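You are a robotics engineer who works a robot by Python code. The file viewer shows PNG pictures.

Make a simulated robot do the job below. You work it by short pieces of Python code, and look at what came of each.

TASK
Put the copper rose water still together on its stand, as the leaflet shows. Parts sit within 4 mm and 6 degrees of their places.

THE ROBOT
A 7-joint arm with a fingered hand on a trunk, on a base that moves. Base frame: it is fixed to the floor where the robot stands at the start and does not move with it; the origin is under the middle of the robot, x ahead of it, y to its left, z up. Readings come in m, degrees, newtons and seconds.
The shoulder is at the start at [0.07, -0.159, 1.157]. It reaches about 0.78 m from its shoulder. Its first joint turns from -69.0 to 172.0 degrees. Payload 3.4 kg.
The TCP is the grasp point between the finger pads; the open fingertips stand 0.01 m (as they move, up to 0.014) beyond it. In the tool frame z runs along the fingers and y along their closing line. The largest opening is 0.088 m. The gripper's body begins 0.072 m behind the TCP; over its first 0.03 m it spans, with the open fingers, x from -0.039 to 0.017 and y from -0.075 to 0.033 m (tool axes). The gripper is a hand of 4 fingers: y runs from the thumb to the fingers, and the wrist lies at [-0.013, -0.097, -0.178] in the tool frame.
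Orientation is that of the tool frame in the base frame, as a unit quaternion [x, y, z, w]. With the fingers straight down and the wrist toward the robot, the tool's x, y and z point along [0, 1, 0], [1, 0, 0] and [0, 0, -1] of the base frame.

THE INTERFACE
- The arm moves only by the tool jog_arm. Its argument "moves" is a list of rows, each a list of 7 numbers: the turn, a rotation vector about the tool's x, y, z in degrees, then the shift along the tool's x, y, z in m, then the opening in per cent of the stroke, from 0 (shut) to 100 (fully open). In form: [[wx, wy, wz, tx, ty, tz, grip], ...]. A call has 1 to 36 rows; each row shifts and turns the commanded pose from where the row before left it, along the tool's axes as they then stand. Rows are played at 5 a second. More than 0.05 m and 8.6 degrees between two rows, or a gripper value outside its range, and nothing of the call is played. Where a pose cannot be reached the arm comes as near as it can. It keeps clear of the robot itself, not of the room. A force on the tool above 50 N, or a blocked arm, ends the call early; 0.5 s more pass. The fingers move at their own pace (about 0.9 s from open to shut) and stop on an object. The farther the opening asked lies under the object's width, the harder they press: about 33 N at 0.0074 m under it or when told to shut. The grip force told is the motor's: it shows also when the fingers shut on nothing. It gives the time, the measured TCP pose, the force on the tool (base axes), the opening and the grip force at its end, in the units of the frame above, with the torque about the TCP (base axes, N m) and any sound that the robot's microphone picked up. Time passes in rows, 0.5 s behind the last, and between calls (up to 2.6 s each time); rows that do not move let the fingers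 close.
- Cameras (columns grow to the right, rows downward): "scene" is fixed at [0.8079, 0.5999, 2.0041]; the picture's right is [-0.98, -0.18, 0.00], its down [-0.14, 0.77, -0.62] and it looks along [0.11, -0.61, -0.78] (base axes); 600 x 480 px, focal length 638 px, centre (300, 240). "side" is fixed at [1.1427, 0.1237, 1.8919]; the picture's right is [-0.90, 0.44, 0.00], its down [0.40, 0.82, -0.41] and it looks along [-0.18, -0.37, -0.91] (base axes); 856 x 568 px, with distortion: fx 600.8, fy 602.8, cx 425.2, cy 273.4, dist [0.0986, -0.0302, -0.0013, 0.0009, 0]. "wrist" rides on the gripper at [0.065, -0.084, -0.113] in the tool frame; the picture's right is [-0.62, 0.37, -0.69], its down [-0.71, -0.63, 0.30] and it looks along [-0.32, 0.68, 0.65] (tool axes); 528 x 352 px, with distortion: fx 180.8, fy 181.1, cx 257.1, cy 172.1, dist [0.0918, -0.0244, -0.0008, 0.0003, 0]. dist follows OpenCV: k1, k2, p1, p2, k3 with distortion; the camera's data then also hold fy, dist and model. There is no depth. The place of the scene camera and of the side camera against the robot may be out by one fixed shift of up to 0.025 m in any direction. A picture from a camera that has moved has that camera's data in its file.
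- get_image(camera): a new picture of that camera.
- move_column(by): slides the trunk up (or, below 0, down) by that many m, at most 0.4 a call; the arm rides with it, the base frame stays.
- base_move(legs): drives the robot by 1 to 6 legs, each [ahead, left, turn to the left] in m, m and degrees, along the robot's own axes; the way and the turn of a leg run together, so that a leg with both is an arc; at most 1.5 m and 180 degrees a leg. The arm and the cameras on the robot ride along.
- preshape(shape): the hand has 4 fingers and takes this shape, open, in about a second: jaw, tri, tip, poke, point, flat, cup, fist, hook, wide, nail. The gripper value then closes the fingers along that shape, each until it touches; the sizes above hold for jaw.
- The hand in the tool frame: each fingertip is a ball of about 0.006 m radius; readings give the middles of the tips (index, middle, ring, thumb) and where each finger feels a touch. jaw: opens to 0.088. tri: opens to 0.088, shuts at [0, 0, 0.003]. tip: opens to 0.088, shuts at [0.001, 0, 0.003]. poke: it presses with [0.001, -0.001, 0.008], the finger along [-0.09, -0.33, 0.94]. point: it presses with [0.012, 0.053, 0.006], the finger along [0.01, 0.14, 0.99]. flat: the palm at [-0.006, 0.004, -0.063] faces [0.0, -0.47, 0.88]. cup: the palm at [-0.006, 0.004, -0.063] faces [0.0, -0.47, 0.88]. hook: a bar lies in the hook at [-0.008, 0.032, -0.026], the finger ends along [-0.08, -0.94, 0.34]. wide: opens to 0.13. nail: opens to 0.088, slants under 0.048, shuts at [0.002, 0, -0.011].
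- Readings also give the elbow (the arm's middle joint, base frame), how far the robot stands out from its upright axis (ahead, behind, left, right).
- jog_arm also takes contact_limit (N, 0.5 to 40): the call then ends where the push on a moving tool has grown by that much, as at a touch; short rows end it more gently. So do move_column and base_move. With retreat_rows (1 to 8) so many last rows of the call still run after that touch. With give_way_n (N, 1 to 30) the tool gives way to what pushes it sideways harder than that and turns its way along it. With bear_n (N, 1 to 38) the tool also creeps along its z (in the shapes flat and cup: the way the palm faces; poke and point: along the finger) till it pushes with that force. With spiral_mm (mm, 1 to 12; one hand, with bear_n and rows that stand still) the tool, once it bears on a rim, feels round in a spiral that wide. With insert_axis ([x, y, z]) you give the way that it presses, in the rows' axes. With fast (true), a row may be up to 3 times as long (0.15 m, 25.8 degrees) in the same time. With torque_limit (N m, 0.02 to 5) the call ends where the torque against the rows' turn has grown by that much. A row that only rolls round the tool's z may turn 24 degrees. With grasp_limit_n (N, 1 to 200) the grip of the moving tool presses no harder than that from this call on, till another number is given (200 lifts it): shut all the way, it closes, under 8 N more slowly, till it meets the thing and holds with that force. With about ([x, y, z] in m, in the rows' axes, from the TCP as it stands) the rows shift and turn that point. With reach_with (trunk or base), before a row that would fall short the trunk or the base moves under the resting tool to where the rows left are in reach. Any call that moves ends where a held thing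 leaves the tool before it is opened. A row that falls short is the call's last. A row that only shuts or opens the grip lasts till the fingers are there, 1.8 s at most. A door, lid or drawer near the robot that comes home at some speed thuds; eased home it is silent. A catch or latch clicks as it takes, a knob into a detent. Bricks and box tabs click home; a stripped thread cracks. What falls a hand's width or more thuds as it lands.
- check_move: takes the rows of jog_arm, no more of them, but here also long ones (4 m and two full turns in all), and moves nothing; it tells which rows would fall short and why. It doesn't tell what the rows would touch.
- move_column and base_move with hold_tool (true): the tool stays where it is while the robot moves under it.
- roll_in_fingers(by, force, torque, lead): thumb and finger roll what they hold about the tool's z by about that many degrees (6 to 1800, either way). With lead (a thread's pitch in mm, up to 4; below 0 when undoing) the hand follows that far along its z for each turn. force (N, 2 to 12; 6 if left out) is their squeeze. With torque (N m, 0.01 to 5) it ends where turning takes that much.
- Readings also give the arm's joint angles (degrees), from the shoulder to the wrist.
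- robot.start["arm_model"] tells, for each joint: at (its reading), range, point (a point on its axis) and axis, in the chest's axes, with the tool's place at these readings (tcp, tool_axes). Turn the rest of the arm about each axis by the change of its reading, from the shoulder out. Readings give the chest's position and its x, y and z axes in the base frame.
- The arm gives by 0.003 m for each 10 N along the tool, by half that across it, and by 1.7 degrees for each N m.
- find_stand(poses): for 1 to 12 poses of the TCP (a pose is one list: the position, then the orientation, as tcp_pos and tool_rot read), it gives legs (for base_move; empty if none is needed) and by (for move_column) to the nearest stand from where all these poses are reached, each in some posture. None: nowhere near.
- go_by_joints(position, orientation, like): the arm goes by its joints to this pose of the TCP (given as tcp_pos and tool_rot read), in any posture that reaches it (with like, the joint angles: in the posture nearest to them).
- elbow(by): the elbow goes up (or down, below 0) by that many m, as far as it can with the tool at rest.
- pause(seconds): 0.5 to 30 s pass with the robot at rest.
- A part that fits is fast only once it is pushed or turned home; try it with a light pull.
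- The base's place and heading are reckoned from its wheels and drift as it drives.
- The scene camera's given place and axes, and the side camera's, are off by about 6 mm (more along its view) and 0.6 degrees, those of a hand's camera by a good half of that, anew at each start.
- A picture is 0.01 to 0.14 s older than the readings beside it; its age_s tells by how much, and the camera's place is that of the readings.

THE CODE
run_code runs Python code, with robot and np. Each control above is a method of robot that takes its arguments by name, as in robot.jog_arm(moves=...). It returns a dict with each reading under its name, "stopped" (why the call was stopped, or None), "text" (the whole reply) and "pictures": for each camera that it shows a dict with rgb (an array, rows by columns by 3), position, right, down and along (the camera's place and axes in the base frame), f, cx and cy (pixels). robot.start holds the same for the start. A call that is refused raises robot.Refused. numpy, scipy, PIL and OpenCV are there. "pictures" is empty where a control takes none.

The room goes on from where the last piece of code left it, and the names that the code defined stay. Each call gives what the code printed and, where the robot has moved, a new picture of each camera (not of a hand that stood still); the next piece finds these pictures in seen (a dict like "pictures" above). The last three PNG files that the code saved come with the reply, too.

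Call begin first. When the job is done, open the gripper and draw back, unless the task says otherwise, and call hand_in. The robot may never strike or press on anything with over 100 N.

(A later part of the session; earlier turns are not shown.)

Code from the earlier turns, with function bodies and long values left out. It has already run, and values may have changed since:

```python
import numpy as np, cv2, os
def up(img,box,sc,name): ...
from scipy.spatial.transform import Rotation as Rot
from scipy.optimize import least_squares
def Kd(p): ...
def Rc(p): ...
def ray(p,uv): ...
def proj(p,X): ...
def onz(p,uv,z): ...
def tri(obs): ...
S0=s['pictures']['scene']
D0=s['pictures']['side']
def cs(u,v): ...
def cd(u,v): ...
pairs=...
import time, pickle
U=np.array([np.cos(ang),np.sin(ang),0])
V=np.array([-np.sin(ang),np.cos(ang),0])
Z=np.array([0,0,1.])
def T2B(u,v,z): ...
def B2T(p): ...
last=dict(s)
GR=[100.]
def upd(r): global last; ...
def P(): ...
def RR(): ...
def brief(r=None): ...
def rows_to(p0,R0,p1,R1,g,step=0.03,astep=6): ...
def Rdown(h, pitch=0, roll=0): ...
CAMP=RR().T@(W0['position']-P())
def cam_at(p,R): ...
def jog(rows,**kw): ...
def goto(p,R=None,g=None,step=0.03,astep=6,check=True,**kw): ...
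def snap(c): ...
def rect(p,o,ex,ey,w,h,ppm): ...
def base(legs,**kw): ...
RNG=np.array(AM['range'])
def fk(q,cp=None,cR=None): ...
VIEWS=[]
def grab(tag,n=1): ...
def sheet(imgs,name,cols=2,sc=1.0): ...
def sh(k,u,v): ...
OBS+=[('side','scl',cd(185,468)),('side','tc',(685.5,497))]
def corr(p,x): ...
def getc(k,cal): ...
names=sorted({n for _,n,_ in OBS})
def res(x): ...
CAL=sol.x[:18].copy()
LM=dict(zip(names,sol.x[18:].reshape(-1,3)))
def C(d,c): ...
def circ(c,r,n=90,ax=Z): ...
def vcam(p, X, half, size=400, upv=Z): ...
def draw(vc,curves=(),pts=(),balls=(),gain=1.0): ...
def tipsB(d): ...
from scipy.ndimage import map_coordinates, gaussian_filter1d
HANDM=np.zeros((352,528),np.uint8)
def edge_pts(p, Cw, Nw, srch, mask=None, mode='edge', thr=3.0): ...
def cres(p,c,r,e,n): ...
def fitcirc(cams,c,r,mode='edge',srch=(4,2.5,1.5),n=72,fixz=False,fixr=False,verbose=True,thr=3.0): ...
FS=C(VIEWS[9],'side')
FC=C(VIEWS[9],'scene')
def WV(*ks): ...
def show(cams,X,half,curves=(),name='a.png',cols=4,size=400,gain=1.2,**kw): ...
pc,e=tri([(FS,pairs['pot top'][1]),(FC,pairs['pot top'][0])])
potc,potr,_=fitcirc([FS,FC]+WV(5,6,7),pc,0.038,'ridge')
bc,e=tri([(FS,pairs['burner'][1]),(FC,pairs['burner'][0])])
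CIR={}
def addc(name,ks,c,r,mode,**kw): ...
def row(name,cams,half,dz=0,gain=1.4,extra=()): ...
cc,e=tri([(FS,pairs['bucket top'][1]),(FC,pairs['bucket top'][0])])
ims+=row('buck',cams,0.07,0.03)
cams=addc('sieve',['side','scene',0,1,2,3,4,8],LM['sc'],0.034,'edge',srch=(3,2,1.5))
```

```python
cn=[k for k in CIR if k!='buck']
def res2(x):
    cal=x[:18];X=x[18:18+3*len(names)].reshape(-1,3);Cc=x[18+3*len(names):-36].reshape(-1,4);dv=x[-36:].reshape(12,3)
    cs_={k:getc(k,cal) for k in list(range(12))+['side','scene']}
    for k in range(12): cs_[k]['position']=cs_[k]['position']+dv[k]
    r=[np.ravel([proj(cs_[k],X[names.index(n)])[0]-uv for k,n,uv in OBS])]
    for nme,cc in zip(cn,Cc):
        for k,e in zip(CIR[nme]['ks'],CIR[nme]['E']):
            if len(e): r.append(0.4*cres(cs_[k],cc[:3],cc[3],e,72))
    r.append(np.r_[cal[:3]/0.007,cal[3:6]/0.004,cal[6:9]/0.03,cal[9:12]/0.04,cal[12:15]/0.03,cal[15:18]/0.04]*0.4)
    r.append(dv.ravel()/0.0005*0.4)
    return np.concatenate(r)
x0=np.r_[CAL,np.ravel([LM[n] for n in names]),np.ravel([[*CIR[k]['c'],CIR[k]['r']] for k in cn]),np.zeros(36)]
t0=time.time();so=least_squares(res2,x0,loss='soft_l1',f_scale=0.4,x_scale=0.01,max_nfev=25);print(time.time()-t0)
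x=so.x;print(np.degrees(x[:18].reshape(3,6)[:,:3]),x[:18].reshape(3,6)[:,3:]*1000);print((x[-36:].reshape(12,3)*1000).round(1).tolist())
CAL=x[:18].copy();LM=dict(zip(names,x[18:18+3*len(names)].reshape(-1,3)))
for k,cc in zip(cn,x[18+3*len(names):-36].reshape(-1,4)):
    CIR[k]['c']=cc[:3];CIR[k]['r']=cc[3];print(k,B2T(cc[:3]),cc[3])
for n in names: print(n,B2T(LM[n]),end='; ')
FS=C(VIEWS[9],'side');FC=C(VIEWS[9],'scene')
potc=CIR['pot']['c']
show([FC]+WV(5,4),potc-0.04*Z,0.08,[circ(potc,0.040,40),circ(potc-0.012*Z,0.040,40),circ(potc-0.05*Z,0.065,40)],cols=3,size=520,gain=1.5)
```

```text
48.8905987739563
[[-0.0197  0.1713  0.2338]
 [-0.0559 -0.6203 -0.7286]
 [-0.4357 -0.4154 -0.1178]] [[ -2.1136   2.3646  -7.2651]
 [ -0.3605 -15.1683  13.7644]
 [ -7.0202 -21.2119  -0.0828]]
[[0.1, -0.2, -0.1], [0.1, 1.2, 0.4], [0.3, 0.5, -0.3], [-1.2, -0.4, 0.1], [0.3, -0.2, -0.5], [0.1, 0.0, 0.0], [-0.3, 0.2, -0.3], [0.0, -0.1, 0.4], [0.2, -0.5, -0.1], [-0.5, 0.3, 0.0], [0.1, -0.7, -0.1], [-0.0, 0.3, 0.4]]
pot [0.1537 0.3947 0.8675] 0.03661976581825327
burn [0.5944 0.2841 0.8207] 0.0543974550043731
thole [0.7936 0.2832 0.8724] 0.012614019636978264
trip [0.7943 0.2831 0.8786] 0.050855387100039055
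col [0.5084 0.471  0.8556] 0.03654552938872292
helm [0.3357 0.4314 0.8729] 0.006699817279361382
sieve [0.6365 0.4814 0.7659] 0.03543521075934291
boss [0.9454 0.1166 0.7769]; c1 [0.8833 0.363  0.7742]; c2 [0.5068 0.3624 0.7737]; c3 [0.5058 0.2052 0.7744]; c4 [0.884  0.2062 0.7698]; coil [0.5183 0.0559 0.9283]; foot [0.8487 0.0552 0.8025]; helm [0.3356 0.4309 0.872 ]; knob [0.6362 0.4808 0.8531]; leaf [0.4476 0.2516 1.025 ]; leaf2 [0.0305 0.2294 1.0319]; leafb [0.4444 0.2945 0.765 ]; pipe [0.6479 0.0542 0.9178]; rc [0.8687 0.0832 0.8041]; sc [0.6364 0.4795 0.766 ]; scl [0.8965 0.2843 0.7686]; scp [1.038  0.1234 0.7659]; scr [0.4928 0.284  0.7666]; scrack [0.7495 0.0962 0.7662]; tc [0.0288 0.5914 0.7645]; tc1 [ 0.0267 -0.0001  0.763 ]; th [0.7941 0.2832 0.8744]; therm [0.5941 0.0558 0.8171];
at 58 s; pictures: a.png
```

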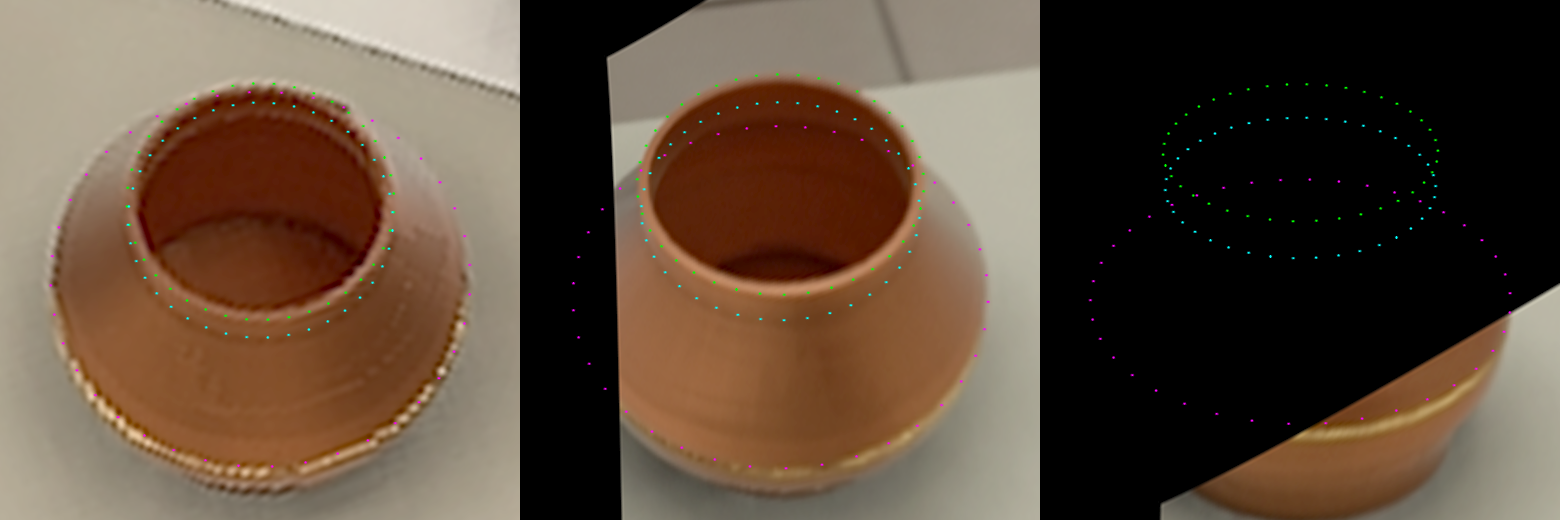

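```python
LT0=LM['leaf2'];LT1=LM['leaf']
def segd(a,b,c,d,n=30):
    A=a+np.linspace(0,1,n)[:,None]*(b-a);t=np.clip((A-c)@(d-c)/((d-c)@(d-c)),0,1)
    return np.linalg.norm(A-(c+t[:,None]*(d-c)),axis=1).min()
def ik(p,R,q0=None,elb=None):
    q0=np.array(last['joint angles'] if q0 is None else q0,float)
    def f(q):
        pp,RR_,pts=fk(q)
        return np.r_[(pp-p)*1000,np.degrees(Rot.from_matrix(RR_.T@R).as_rotvec())*5,(q-q0)*0.02]
    so=least_squares(f,np.clip(q0,RNG[:,0]+.1,RNG[:,1]-.1),bounds=(RNG[:,0],RNG[:,1]));return so.x,np.abs(so.fun[:6]).max()
def leafclear(q):
    p,R,pts=fk(q);cam=p+R@CAMP
    return dict(fore=segd(pts[3],pts[5],LT0,LT1),hand=segd(pts[5],p+R@np.array([-0.01,-0.02,-0.07]),LT0,LT1),cam=segd(cam,pts[6],LT0,LT1))
r=goto(T2B(0.66,0.36,1.06),Rdown(55,0))
r=goto(T2B(0.40,0.44,1.05),Rdown(95,0))
r=goto(T2B(0.17,0.40,1.0),Rdown(115,0));brief()
print(leafclear(last['joint angles']))
for h in (105,115,130):
    q,e=ik(potc-0.006*Z,Rdown(h));print(h,q,e,leafclear(q))
```

```text
goto err mm [ 0.9 -0.5 -0.4] deg 0.2 stop None F [0.1, -0.8, 0.0]
goto err mm [2.5 1.8 2.2] deg 0.1 stop None F [0.5, -0.2, 0.3]
NOT MOVED: would fall short: row 8 (row 8: the arm would meet the robot's body; short by 0.01 m and 1.0 degrees; another posture of the arm reaches the last pose; with reach_with the robot looks for a place from which the rows are in reach)
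fingertips at the last pose, as now bent (base frame): [[0.687, 0.03, 0.998], [0.699, 0.037, 0.997], [0.712, 0.043, 1.0], [0.734, -0.057, 0.999]]
stop: None | pos [0.9208, -0.1128, 1.0478] T [0.399  0.4371 1.0478] q [-0.043, 0.999, 0.0, -0.001] F [0.5, -0.2, 0.3] M [0.02, 0.01, 0.0] open 0.0876 gf 0.0 
   J [141.7, -12.5, -0.2, 93.9, -112.9, 29.1, 95.7] elb [0.8094, -0.4024, 1.4024] {'trunk travel left (down, up)': [-0.829, 0.011]}
{'fore': np.float64(0.23633369678070068), 'hand': np.float64(0.2016044837470302), 'cam': np.float64(0.15813708241238916)}
105 [ 95.108  -16.7064  40.4945  59.1334 -77.4711 -16.4894  32.45  ] 0.04432132799953199 {'fore': np.float64(0.08465440601210206), 'hand': np.float64(0.10227177850334616), 'cam': np.float64(0.07630187563740509)}
115 [ 100.2102  -23.       24.2102   58.2283 -164.       11.0275  126.9994] 5.845190053150286 {'fore': np.float64(0.09243271297445783), 'hand': np.float64(0.11530724888981705), 'cam': np.float64(0.07849754657920013)}
130 [  94.5881  -23.       24.2548   46.4085 -164.       25.6874  112.8931] 0.37640322760605494 {'fore': np.float64(0.09936903396989256), 'hand': np.float64(0.140871576408666), 'cam': np.float64(0.08824139736363774)}
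at 64 s; pictures: scene, wrist, side
```

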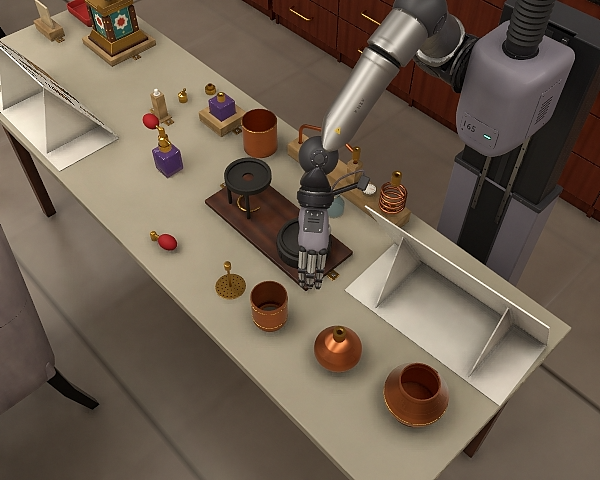

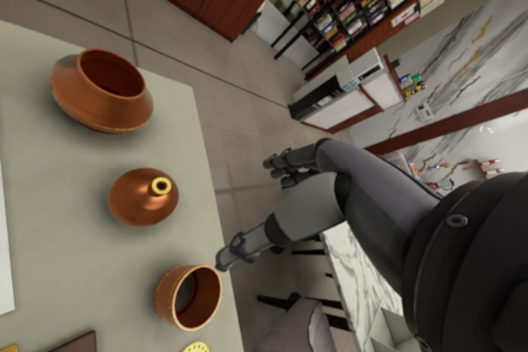

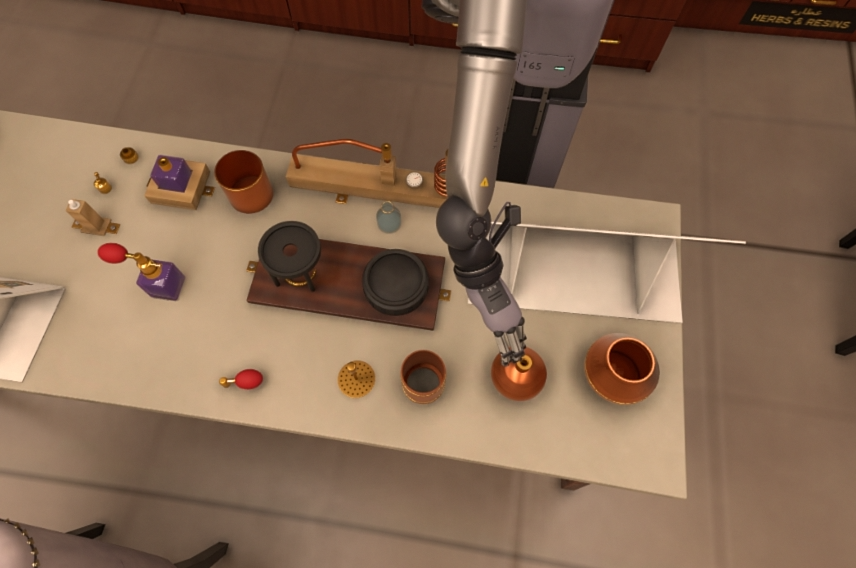

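```python
r=goto(T2B(0.55,0.45,1.10),Rdown(95,0));q=np.array(last['joint angles']);print(q)
like=q.copy();like[4]+=180;like[5]*=-1;like[6]-=180
# preview joint path
for t in np.linspace(0,1,6):
    p_,R_,pts=fk(q+(like-q)*t);print(B2T(p_),B2T(p_+R_@CAMP))
r=upd(robot.go_by_joints(position=P().tolist(),orientation=Rot.from_matrix(Rdown(95)).as_quat().tolist(),like=like.tolist()));brief()
```

```text
goto err mm [-0.5 -0.1 -1.7] deg 0.2 stop None F [-0.8, -0.6, 0.4]
[ 143.3    0.5  -15.7   87.5 -123.7   45.6   92.5]
[0.5479 0.4508 1.1017] [0.5518 0.3434 1.2141]
[0.582  0.532  1.1447] [0.5573 0.3878 1.1974]
[0.6524 0.5439 1.1572] [0.5786 0.4106 1.1882]
[0.6833 0.5017 1.1258] [0.5862 0.3941 1.1822]
[0.6388 0.4575 1.0908] [0.5688 0.3629 1.1925]
[0.5478 0.4508 1.1016] [0.5518 0.3434 1.214 ]
stop: None | pos [1.0526, -0.1894, 1.1022] T [0.5509 0.4502 1.1022] q [-0.046, 0.999, 0.001, -0.001] F [0.3, 0.5, -0.9] M [-0.03, 0.02, 0.0] open 0.0876 gf 0.0 
   J [143.6, 1.6, -14.8, 87.5, 54.7, -44.9, -87.0] elb [0.8694, -0.4495, 1.4115] {'trunk travel left (down, up)': [-0.829, 0.011]}
at 70 s; pictures: scene, wrist, side
```

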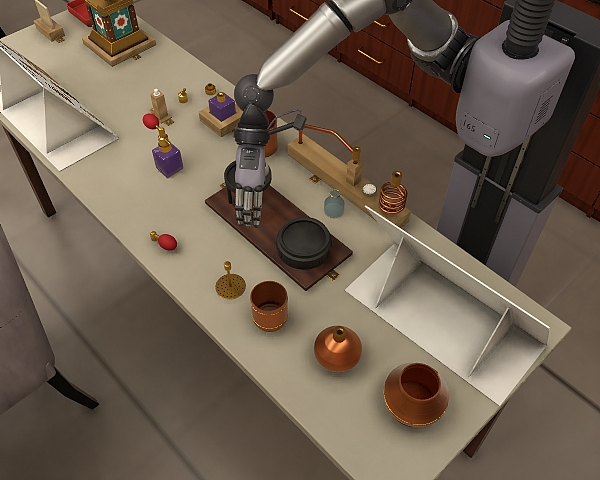

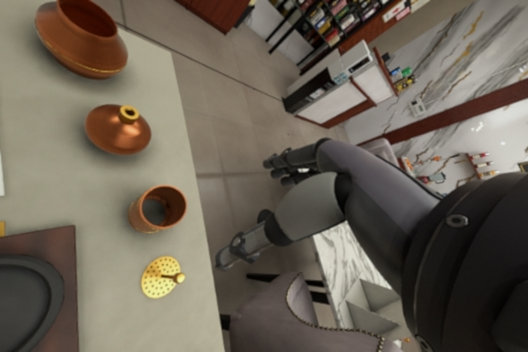

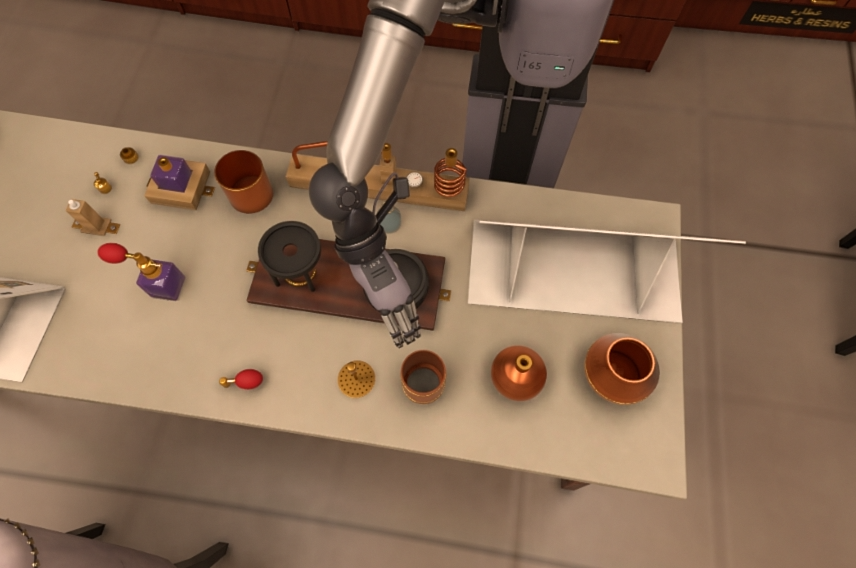

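```python
r=goto(T2B(0.35,0.44,1.04),Rdown(110,0))
r=goto(T2B(0.155,0.397,0.99),Rdown(120,0));brief()
print(leafclear(last['joint angles']))
q,e=ik(potc-0.006*Z,Rdown(120));print(q,e,leafclear(q))
r=upd(robot.preshape(shape='wide'));print(r['fingertips'],r['opening'])
```

```text
goto err mm [-0.1 -1.8  1.4] deg 0.6 stop None F [0.8, 1.3, 0.6]
goto err mm [ 0.2  0.8 -1.1] deg 0.2 stop None F [-1.0, 0.3, -0.1]
stop: None | pos [0.6979, -0.0061, 0.9911] T [0.1553 0.3963 0.9911] q [-0.26, 0.966, 0.001, 0.0] F [-1.0, 0.3, -0.1] M [0.02, 0.02, -0.01] open 0.0876 gf 0.0 
   J [111.4, -11.1, 46.9, 64.6, -33.9, -25.8, -17.4] elb [0.8339, -0.3379, 1.2897] {'trunk travel left (down, up)': [-0.829, 0.011]}
{'fore': np.float64(0.1874901937983109), 'hand': np.float64(0.16280241443215487), 'cam': np.float64(0.09668274259035164)}
[ 92.1743 -15.3354  41.707   53.1804 -37.4901 -18.4183 -22.3372] 0.0037660241135068634 {'fore': np.float64(0.09423627083574261), 'hand': np.float64(0.1247655893583531), 'cam': np.float64(0.08166055139296971)}
[[0.0048, 0.069, -0.011], [-0.0091, 0.0698, -0.0098], [-0.0226, 0.0679, -0.0119], [-0.0013, -0.0698, -0.0125]] 0.1281
at 76 s; pictures: scene, wrist, side
```

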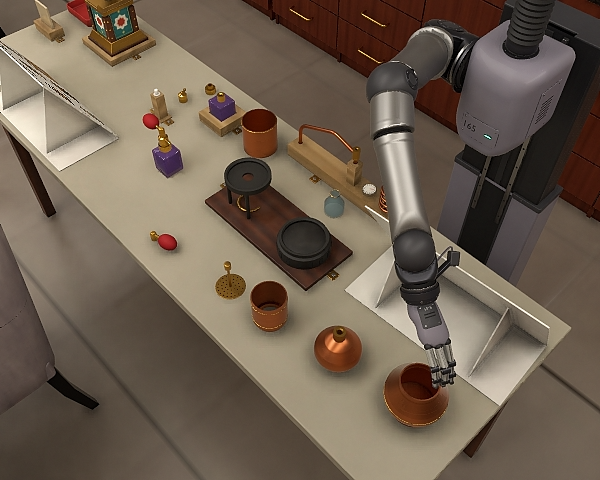

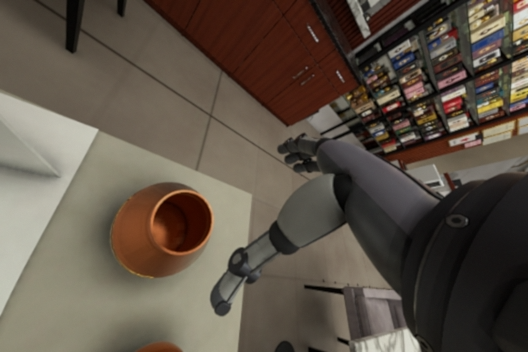

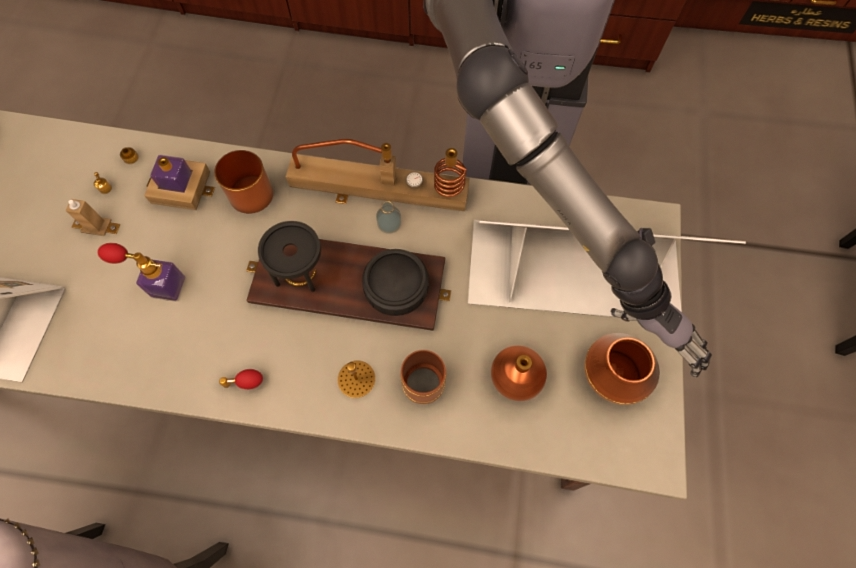

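```python
def grip(g,n=1,**kw):
    GR[0]=g;r=jog([[0,0,0,0,0,0,g]]*n,**kw);print('grip',g,'open',r['opening'],'gf',r['grasp_force'],'tips',r['fingertips'],'F',r['force'],r['stopped'],{k:v for k,v in r.items() if 'touch' in k or 'sound' in k});return r
grip(63);grip(78)
R=Rdown(120);xo=0.003
goto(potc+R[:,0]*xo+0.06*Z,R,contact_limit=6);grab('pot',3)
goto(potc+R[:,0]*xo+0.022*Z,R,contact_limit=6);d=grab('pot',3);print(leafclear(last['joint angles']))
c,r_,_=fitcirc(WV(-1,-2),potc,0.0365,'up',srch=(3,2,1.5))
show([C(d,'wrist'),C(d,'side'),C(d,'scene')],potc,0.08,[circ(potc,0.0365,40),circ(c,r_,40)],cols=3,size=520,gain=1.3,balls=[(t,.006) for t in tipsB(d)])
```

```text
grip 63 open 0.0805 gf 0.2 tips [[0.0043, 0.0467, 0.0028], [-0.0087, 0.0464, 0.0042], [-0.0233, 0.0463, 0.0011], [0.0, -0.0462, 0.0019]] F [0.2, -0.9, -0.3] None {}
grip 78 open 0.101 gf 0.0 tips [[0.0054, 0.056, -0.0011], [-0.009, 0.056, -0.0008], [-0.0225, 0.0565, -0.0028], [0.0001, -0.0573, -0.002]] F [-0.6, -0.4, -0.1] None {}
goto err mm [ 0.2 -1.9  0.7] deg 0.2 stop None F [0.0, -0.4, -1.0]
goto err mm [-1.3  0.5  0.4] deg 0.2 stop None F [-0.2, 0.1, -0.2]
{'fore': np.float64(0.11223888761687548), 'hand': np.float64(0.12694668749835641), 'cam': np.float64(0.06375138686807792)}
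T [0.1569 0.3868 0.8789] r 0.0341 med|res| 0.15 [46, 56]
at 86 s; pictures: scene, wrist, side, a.png
```

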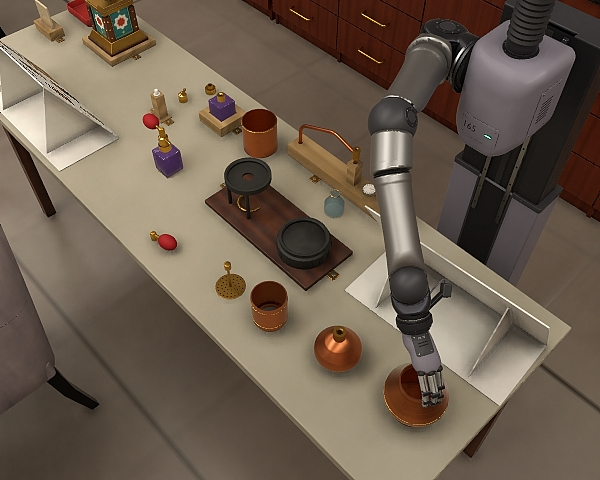

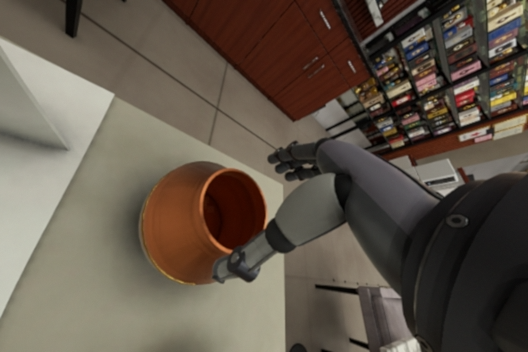

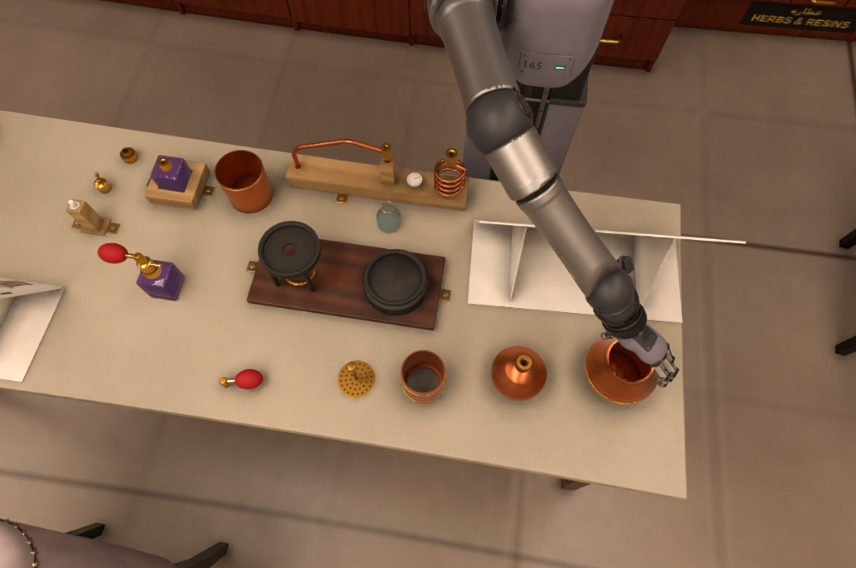

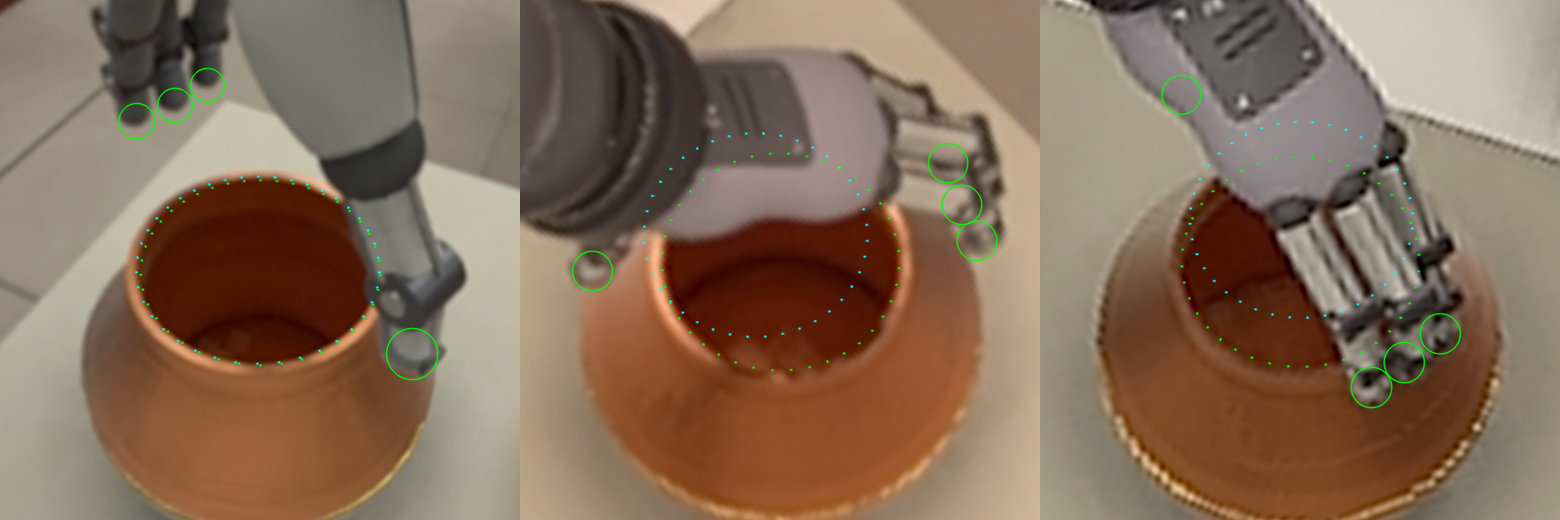

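```python
goto(potc+R[:,0]*xo-0.0045*Z,R,step=0.008,contact_limit=4)
grip(68);r=grip(45,grasp_limit_n=22);print(r['text'])
d=grab('pot',2)
show([C(d,'wrist'),C(d,'side'),C(d,'scene')],potc,0.08,[circ(potc,0.0365,40)],cols=3,size=520,gain=1.3,balls=[(t,.006) for t in tipsB(d)])
```

```text
goto err mm [-0.4  0.1  0.2] deg 0.2 stop None F [0.0, 0.5, -1.1]
grip 68 open 0.0907 gf 0.0 tips [[0.005, 0.049, 0.0019], [-0.0089, 0.0498, 0.0029], [-0.023, 0.0508, 0.0003], [-0.0004, -0.0503, 0.0009]] F [-0.4, 0.3, 0.4] None {}
grip 45 open 0.0717 gf 21.5 tips [[0.0044, 0.0419, 0.0033], [-0.0097, 0.0419, 0.0028], [-0.0231, 0.038, 0.0], [0.0004, -0.0422, 0.0017]] F [-0.3, -0.7, 0.2] None {'touch': [[0.0052, 0.0398, 0.0016], [-0.0087, 0.0395, 0.0031], [-0.0229, 0.0341, -0.0003], [0.0002, -0.0394, 0.0006]]}
t: 90.0
tcp_pos: [0.6937, -0.0084, 0.863]
tool_rot: [-0.257, 0.966, 0.001, 0.0]
force: [-0.3, -0.7, 0.2]
mean force: [0.2, -0.08, 0.38]
ft_torque: [-0.01, -0.03, 0.05]
opening: 0.0717
grasp_force: 21.5
shape: wide
fingertips: [[0.0044, 0.0419, 0.0033], [-0.0097, 0.0419, 0.0028], [-0.0231, 0.038, 0.0], [0.0004, -0.0422, 0.0017]]
touch: [[0.0052, 0.0398, 0.0016], [-0.0087, 0.0395, 0.0031], [-0.0229, 0.0341, -0.0003], [0.0002, -0.0394, 0.0006]]
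joint angles: [93.4, -16.0, 40.3, 54.6, -36.1, -17.2, -21.4]
elbow: [0.8227, -0.3219, 1.2013]
joints allow a turn about the tool's z of: [10.0, -30.0]
trunk travel left (down, up): [-0.829, 0.011]
robot x, y, heading: [0.5812, -0.5675, 56.0]
stands out: [0.576, 0.259, 0.275, 0.254]
chest position: [0.583, -0.564, 1.2069]
chest axes: [[0.5609, 0.8279, -0.001], [-0.8279, 0.5609, 0.0003], [0.0008, 0.0007, 1.0]]
at 91 s; pictures: scene, wrist, side, a.png
```

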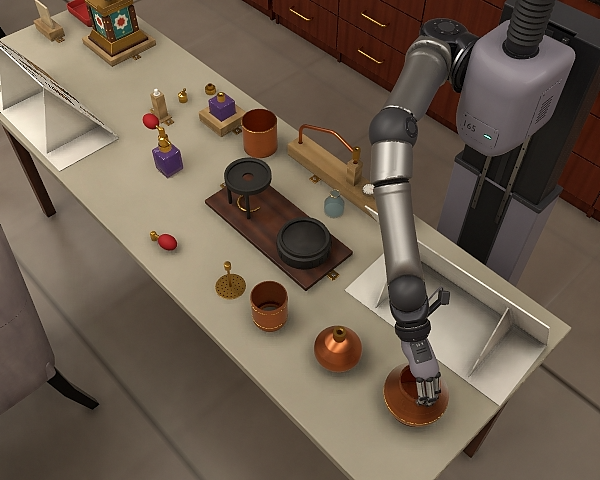

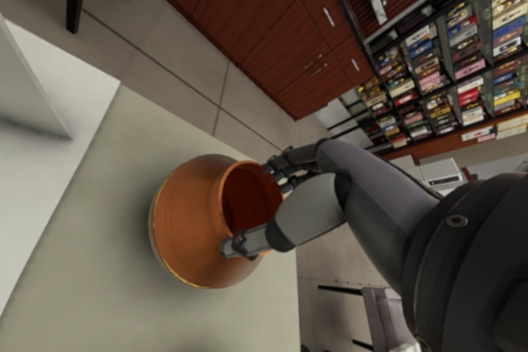

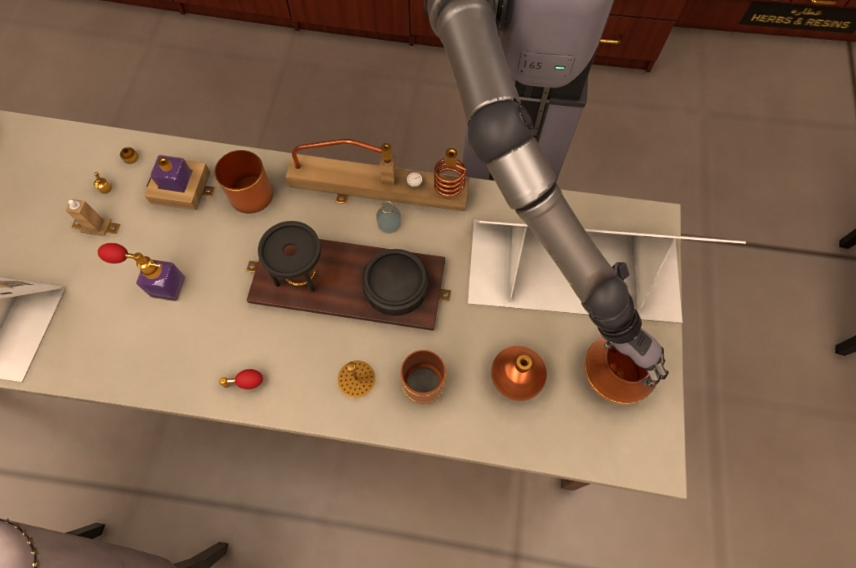

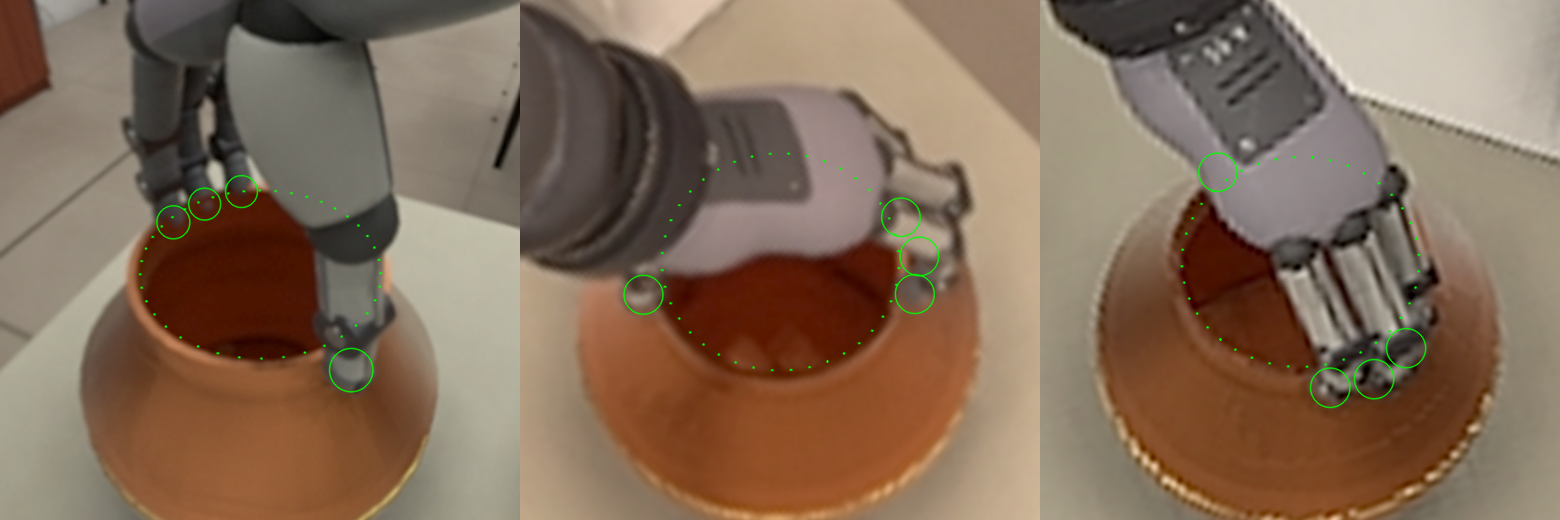

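```python
def touchcirc(r0=None,rd=None):
    t=np.array([x for x in (rd or last)['touch'] if x is not None and len(x)==3],float)
    f=(lambda x:np.hypot(t[:,0]-x[0],t[:,1]-x[1])-(x[2] if r0 is None else r0))
    so=least_squares(f,[0,0,0.03]);return so.x,so.fun
print(touchcirc())
pgrip=P().copy();potz_tool=P()[2]-potc[2]
goto(P()+0.015*Z,R,step=0.004);r=upd(robot.pause(seconds=1));print(r['mean force'],r['touch'],r['opening'],r['grasp_force'])
goto(T2B(0.16,0.40,0.93),R,step=0.012);r=upd(robot.pause(seconds=1));print(r['mean force'],r['touch'],r['opening'],touchcirc())
```

```text
(array([-0.0027,  0.0004,  0.0397]), array([-0.0001,  0.0002, -0.0001,  0.    ]))
goto err mm [1.9 0.7 0.3] deg 0.3 stop None F [0.5, -0.2, -5.5]
Traceback (most recent call last):
  File "code26", line 8, in <module>
    goto(P()+0.015*Z,R,step=0.004);r=upd(robot.pause(seconds=1));print(r['mean force'],r['touch'],r['opening'],r['grasp_force'])
                                                                                       ~^^^^^^^^^
KeyError: 'touch'
at 93 s; pictures: scene, wrist, side
```

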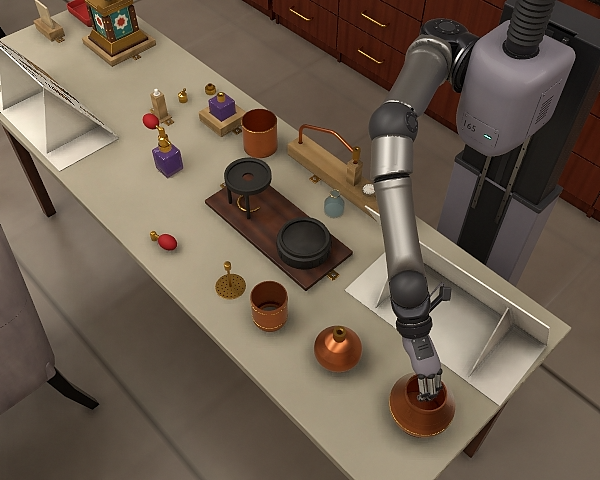

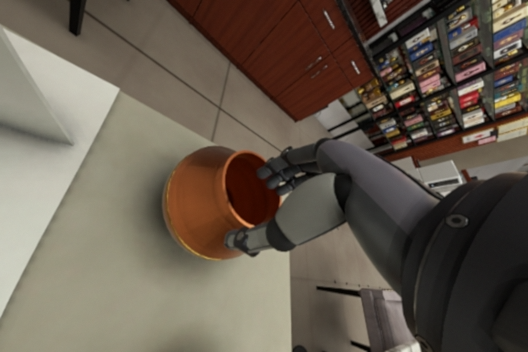

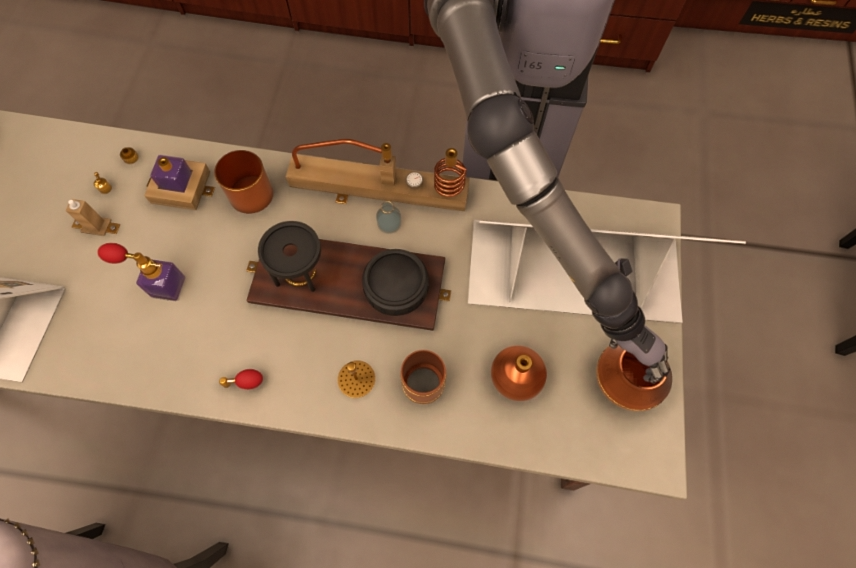

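```python
print(last['text'])
d=grab('potslip',2);print(last['text'])
show([C(d,'wrist'),C(d,'side'),C(d,'scene')],potc,0.10,[circ(potc,0.0365,40)],cols=3,size=520,gain=1.3,balls=[(t,.006) for t in tipsB(d)])
```

```text
t: 92.8
tcp_pos: [0.6919, -0.0089, 0.8781]
tool_rot: [-0.26, 0.965, -0.002, 0.001]
force: [-0.5, -0.5, 0.6]
mean force: [0.42, -0.15, -0.08]
ft_torque: [-0.04, 0.03, -0.03]
opening: 0.0584
grasp_force: 0.1
shape: wide
fingertips: [[0.0048, 0.0349, 0.0047], [-0.0098, 0.0346, 0.0032], [-0.0226, 0.0359, 0.0002], [0.0, -0.0369, 0.002]]
joint angles: [96.0, -15.7, 40.7, 56.5, -35.7, -17.9, -21.0]
elbow: [0.8231, -0.3256, 1.2134]
trunk travel left (down, up): [-0.829, 0.011]
robot x, y, heading: [0.5812, -0.5675, 56.0]
stands out: [0.574, 0.259, 0.273, 0.254]
chest position: [0.5827, -0.5639, 1.207]
chest axes: [[0.5609, 0.8279, -0.001], [-0.8279, 0.5609, 0.0001], [0.0006, 0.0007, 1.0]]
t: 93.3
tcp_pos: [0.6919, -0.009, 0.8781]
tool_rot: [-0.26, 0.965, -0.002, 0.001]
force: [0.0, 0.2, -0.6]
mean force: [-0.21, 0.0, -0.08]
ft_torque: [0.01, 0.01, 0.0]
opening: 0.0584
grasp_force: 0.1
shape: wide
fingertips: [[0.0048, 0.0349, 0.0047], [-0.0098, 0.0346, 0.0032], [-0.0226, 0.0359, 0.0002], [0.0, -0.0369, 0.002]]
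joint angles: [96.0, -15.7, 40.7, 56.5, -35.7, -17.9, -21.0]
elbow: [0.8231, -0.3256, 1.2134]
trunk travel left (down, up): [-0.829, 0.011]
robot x, y, heading: [0.5812, -0.5675, 56.0]
stands out: [0.574, 0.259, 0.273, 0.254]
chest position: [0.5827, -0.5639, 1.207]
chest axes: [[0.5609, 0.8279, -0.0009], [-0.8279, 0.5609, 0.0001], [0.0006, 0.0007, 1.0]]
at 93 s; pictures: scene, wrist, side, a.png
```

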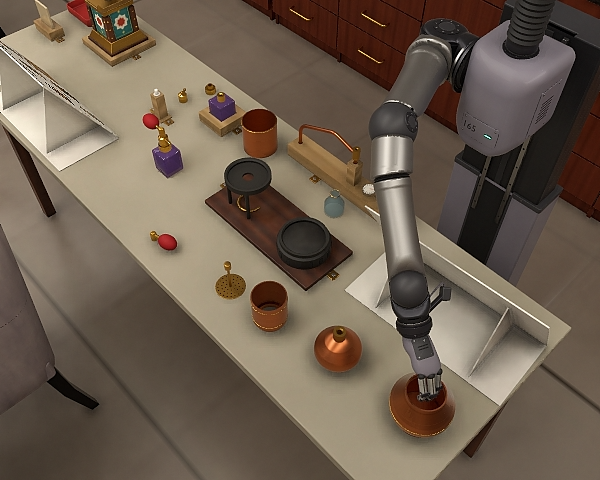

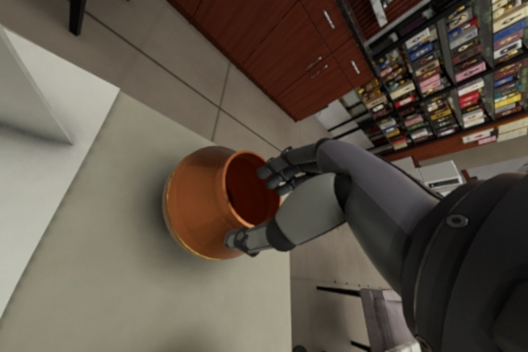

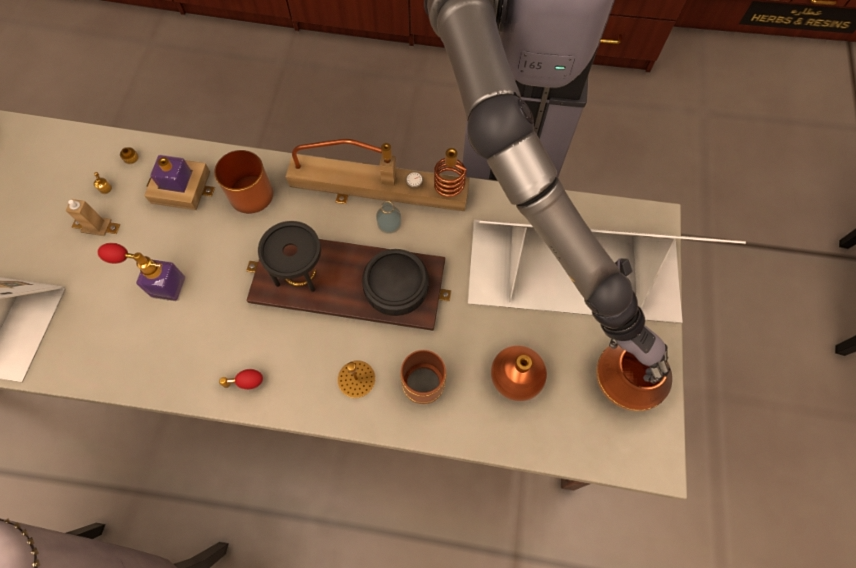

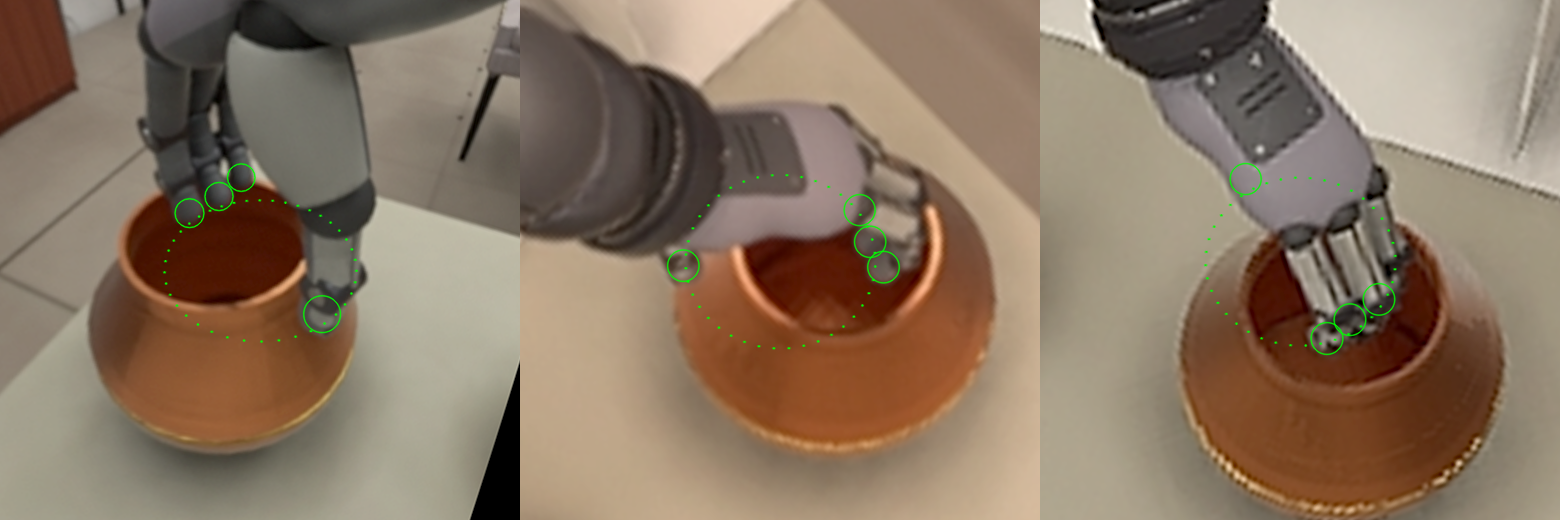

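```python
GR[0]=45
goto(P()+0.04*Z,R,step=0.01);grip(78)
goto(T2B(0.20,0.42,0.97),Rdown(110));d=grab('pot',3)
c0=T2B(0.131,0.402,0.8675)
potc,r_,_=fitcirc([C(d,'wrist'),C(d,'side'),C(d,'scene')],c0,0.0365,'up',srch=(4,3,2,1.5),fixr=True)
show([C(d,'wrist'),C(d,'side'),C(d,'scene')],potc,0.08,[circ(potc,0.0365,40),circ(potc-0.014*Z,0.040,40)],cols=3,size=520,gain=1.3)
```

```text
goto err mm [-1.2 -0.1 40.3] deg 0.3 stop stopped in row 2: the held thing left the tool; the commanded pose is now the measured one F [-0.3, 1.2, 0.7]
grip 78 open 0.0975 gf 0.1 tips [[0.0054, 0.054, -0.0002], [-0.01, 0.0563, -0.0001], [-0.0225, 0.0566, -0.0033], [-0.0002, -0.0566, -0.0018]] F [0.0, 0.2, 0.2] None {}
goto err mm [-0.7  1.6 -0.2] deg 0.1 stop None F [0.6, 0.5, -0.1]
T [0.1315 0.4024 0.8672] r 0.0365 med|res| 0.19 [72, 51, 72]
at 97 s; pictures: scene, wrist, side, a.png
```

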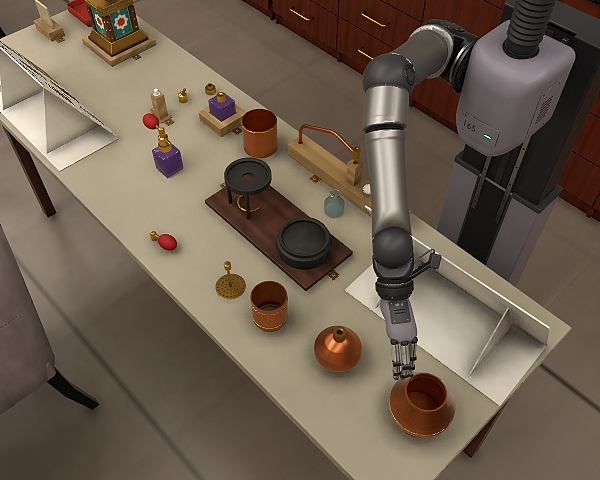

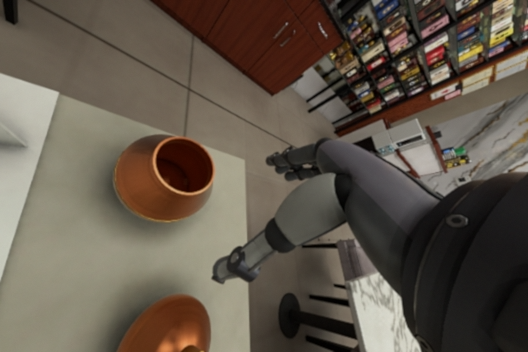

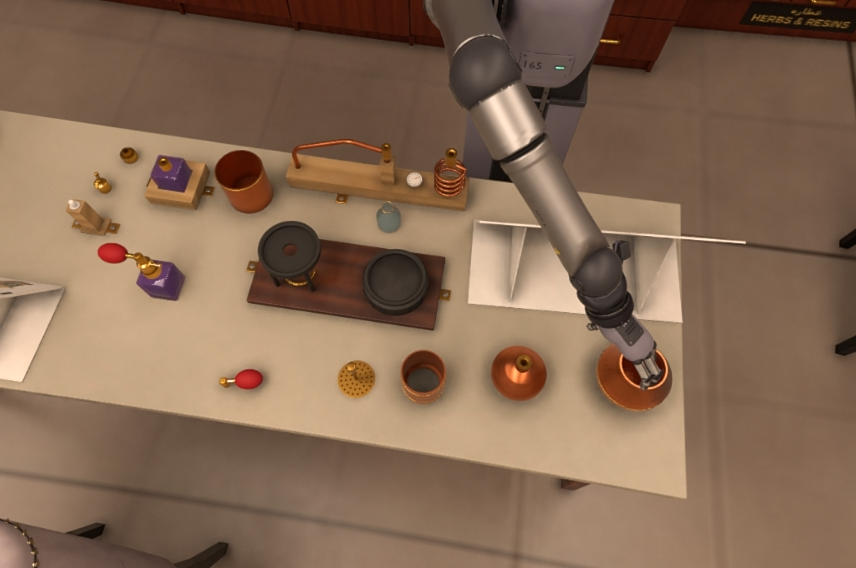

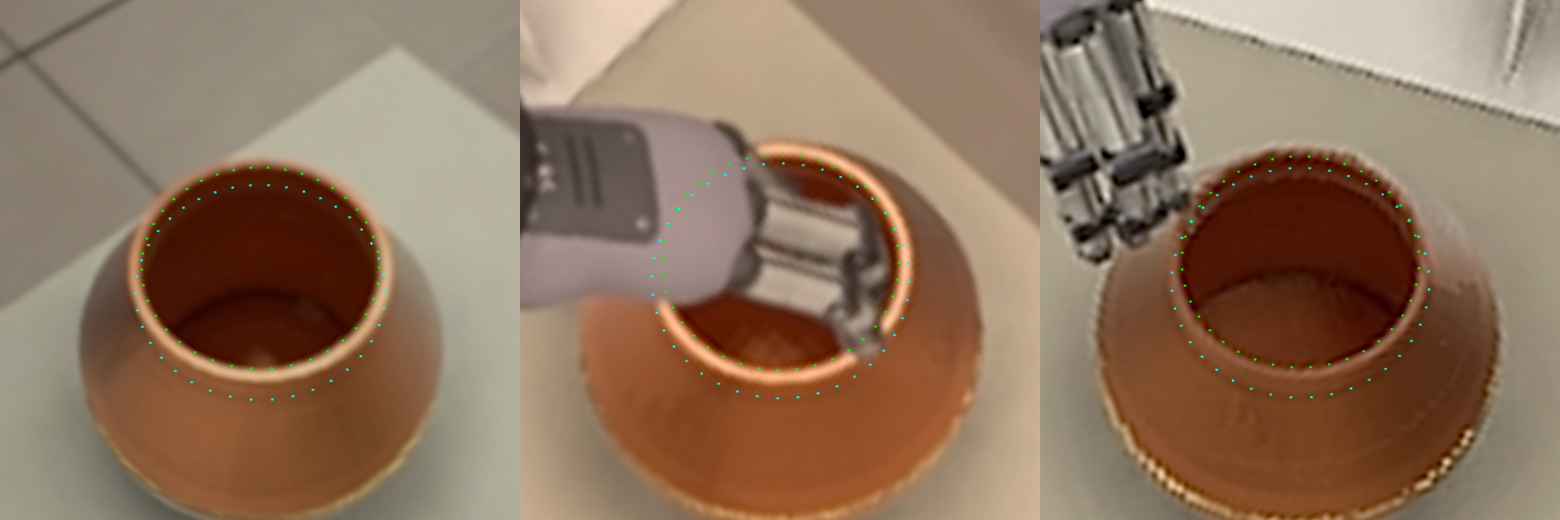

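```python
class Stop(Exception): pass
def goto(p,R=None,g=None,step=0.03,astep=6,check=True,must=True,quiet=False,**kw):
    R=RR() if R is None else R
    if g is not None: GR[0]=g
    p=np.array(p,float)
    rows=rows_to(P(),RR(),p,R,GR[0],step,astep)
    if check:
        big=rows if len(rows)<=36 else rows_to(P(),RR(),p,R,GR[0],np.linalg.norm(p-P())/30+1e-6,8)
        t=robot.check_move(moves=big)['text']
        if not t.startswith('every row is in reach'): raise Stop('NOT MOVED: '+t)
    r=jog(rows,**kw)
    e=p-P();ea=np.degrees(Rot.from_matrix(RR().T@R).magnitude())
    if not quiet or r['stopped']: print('at',B2T(P()),'err mm',(e*1000).round(1),'deg %.1f'%ea,'stop',r['stopped'],'F',r['force'],{k:v for k,v in r.items() if 'sound' in k or 'hear' in k} or '')
    if r['stopped'] and must: raise Stop(r['stopped'])
    return r
r=upd(robot.preshape(shape='jaw'));GR[0]=100
R=Rdown(115);xo=0.003
goto(potc+R[:,0]*xo+0.05*Z,R)
goto(potc+R[:,0]*xo+0.012*Z,R,contact_limit=4);print(leafclear(last['joint angles']),last['joint angles'])
grip(95)
r=goto(potc+R[:,0]*xo-0.016*Z,R,step=0.002,contact_limit=2.5,must=False);print(r['text'])
d=grab('pot',2)
show([C(d,'wrist'),C(d,'side'),C(d,'scene')],potc,0.07,[circ(potc,0.0365,40)],cols=3,size=520,gain=1.3,balls=[(t,.006) for t in tipsB(d)])
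```

```text
at [0.1286 0.3998 0.9168] err mm [ 1.1 -0.8  0.4] deg 0.2 stop None F [-0.7, 0.0, 1.8] 
at [0.1296 0.4002 0.8792] err mm [-0.  -0.6 -0. ] deg 0.2 stop None F [0.3, 0.6, 0.7] 
{'fore': np.float64(0.1012634450450898), 'hand': np.float64(0.12675905405969198), 'cam': np.float64(0.07441292941779572)} [94.2, -22.1, 36.7, 47.5, -32.0, -19.6, -16.0]
grip 95 open 0.0815 gf 0.1 tips [[0.0048, 0.0479, 0.0035], [-0.0102, 0.048, 0.003], [-0.0227, 0.0483, 0.0005], [0.0002, -0.048, 0.0016]] F [0.5, -0.4, -0.3] None {}
at [0.1303 0.4005 0.853 ] err mm [-0.7 -0.5 -1.8] deg 0.4 stop stopped in row 14: the force on the tool changed by as much as was asked; the commanded pose now lies on the row's line, as far along as the tool got F [-0.4, -1.1, 4.6] 
t: 105.5
tcp_pos: [0.6799, 0.0118, 0.853]
tool_rot: [-0.214, 0.977, 0.002, 0.001]
force: [-0.4, -1.1, 4.6]
ft_torque: [-0.08, -0.05, -0.05]
opening: 0.0815
grasp_force: 5.0
shape: jaw
fingertips: [[0.0046, 0.0468, 0.0034], [-0.0103, 0.0452, 0.0029], [-0.0238, 0.0418, -0.0005], [-0.0003, -0.0491, 0.0022]]
touch: [[0.005, 0.0376, -0.011], [-0.0083, 0.0413, 0.0063], -, [0.0002, -0.0409, -0.0112]]
joint angles: [88.8, -23.4, 35.1, 42.7, -32.6, -19.0, -17.2]
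elbow: [0.7881, -0.3194, 1.1815]
joints allow a turn about the tool's z of: [0.0, -10.0]
trunk travel left (down, up): [-0.83, 0.01]
robot x, y, heading: [0.5812, -0.5675, 56.0]
stands out: [0.589, 0.259, 0.295, 0.254]
chest position: [0.5823, -0.5652, 1.2056]
chest axes: [[0.5609, 0.8279, -0.0002], [-0.8279, 0.5609, 0.0003], [0.0003, 0.0, 1.0]]
stopped in row 14: the force on the tool changed by as much as was asked; the commanded pose now lies on the row's line, as far along as the tool got
at 106 s; pictures: scene, wrist, side, a.png
```

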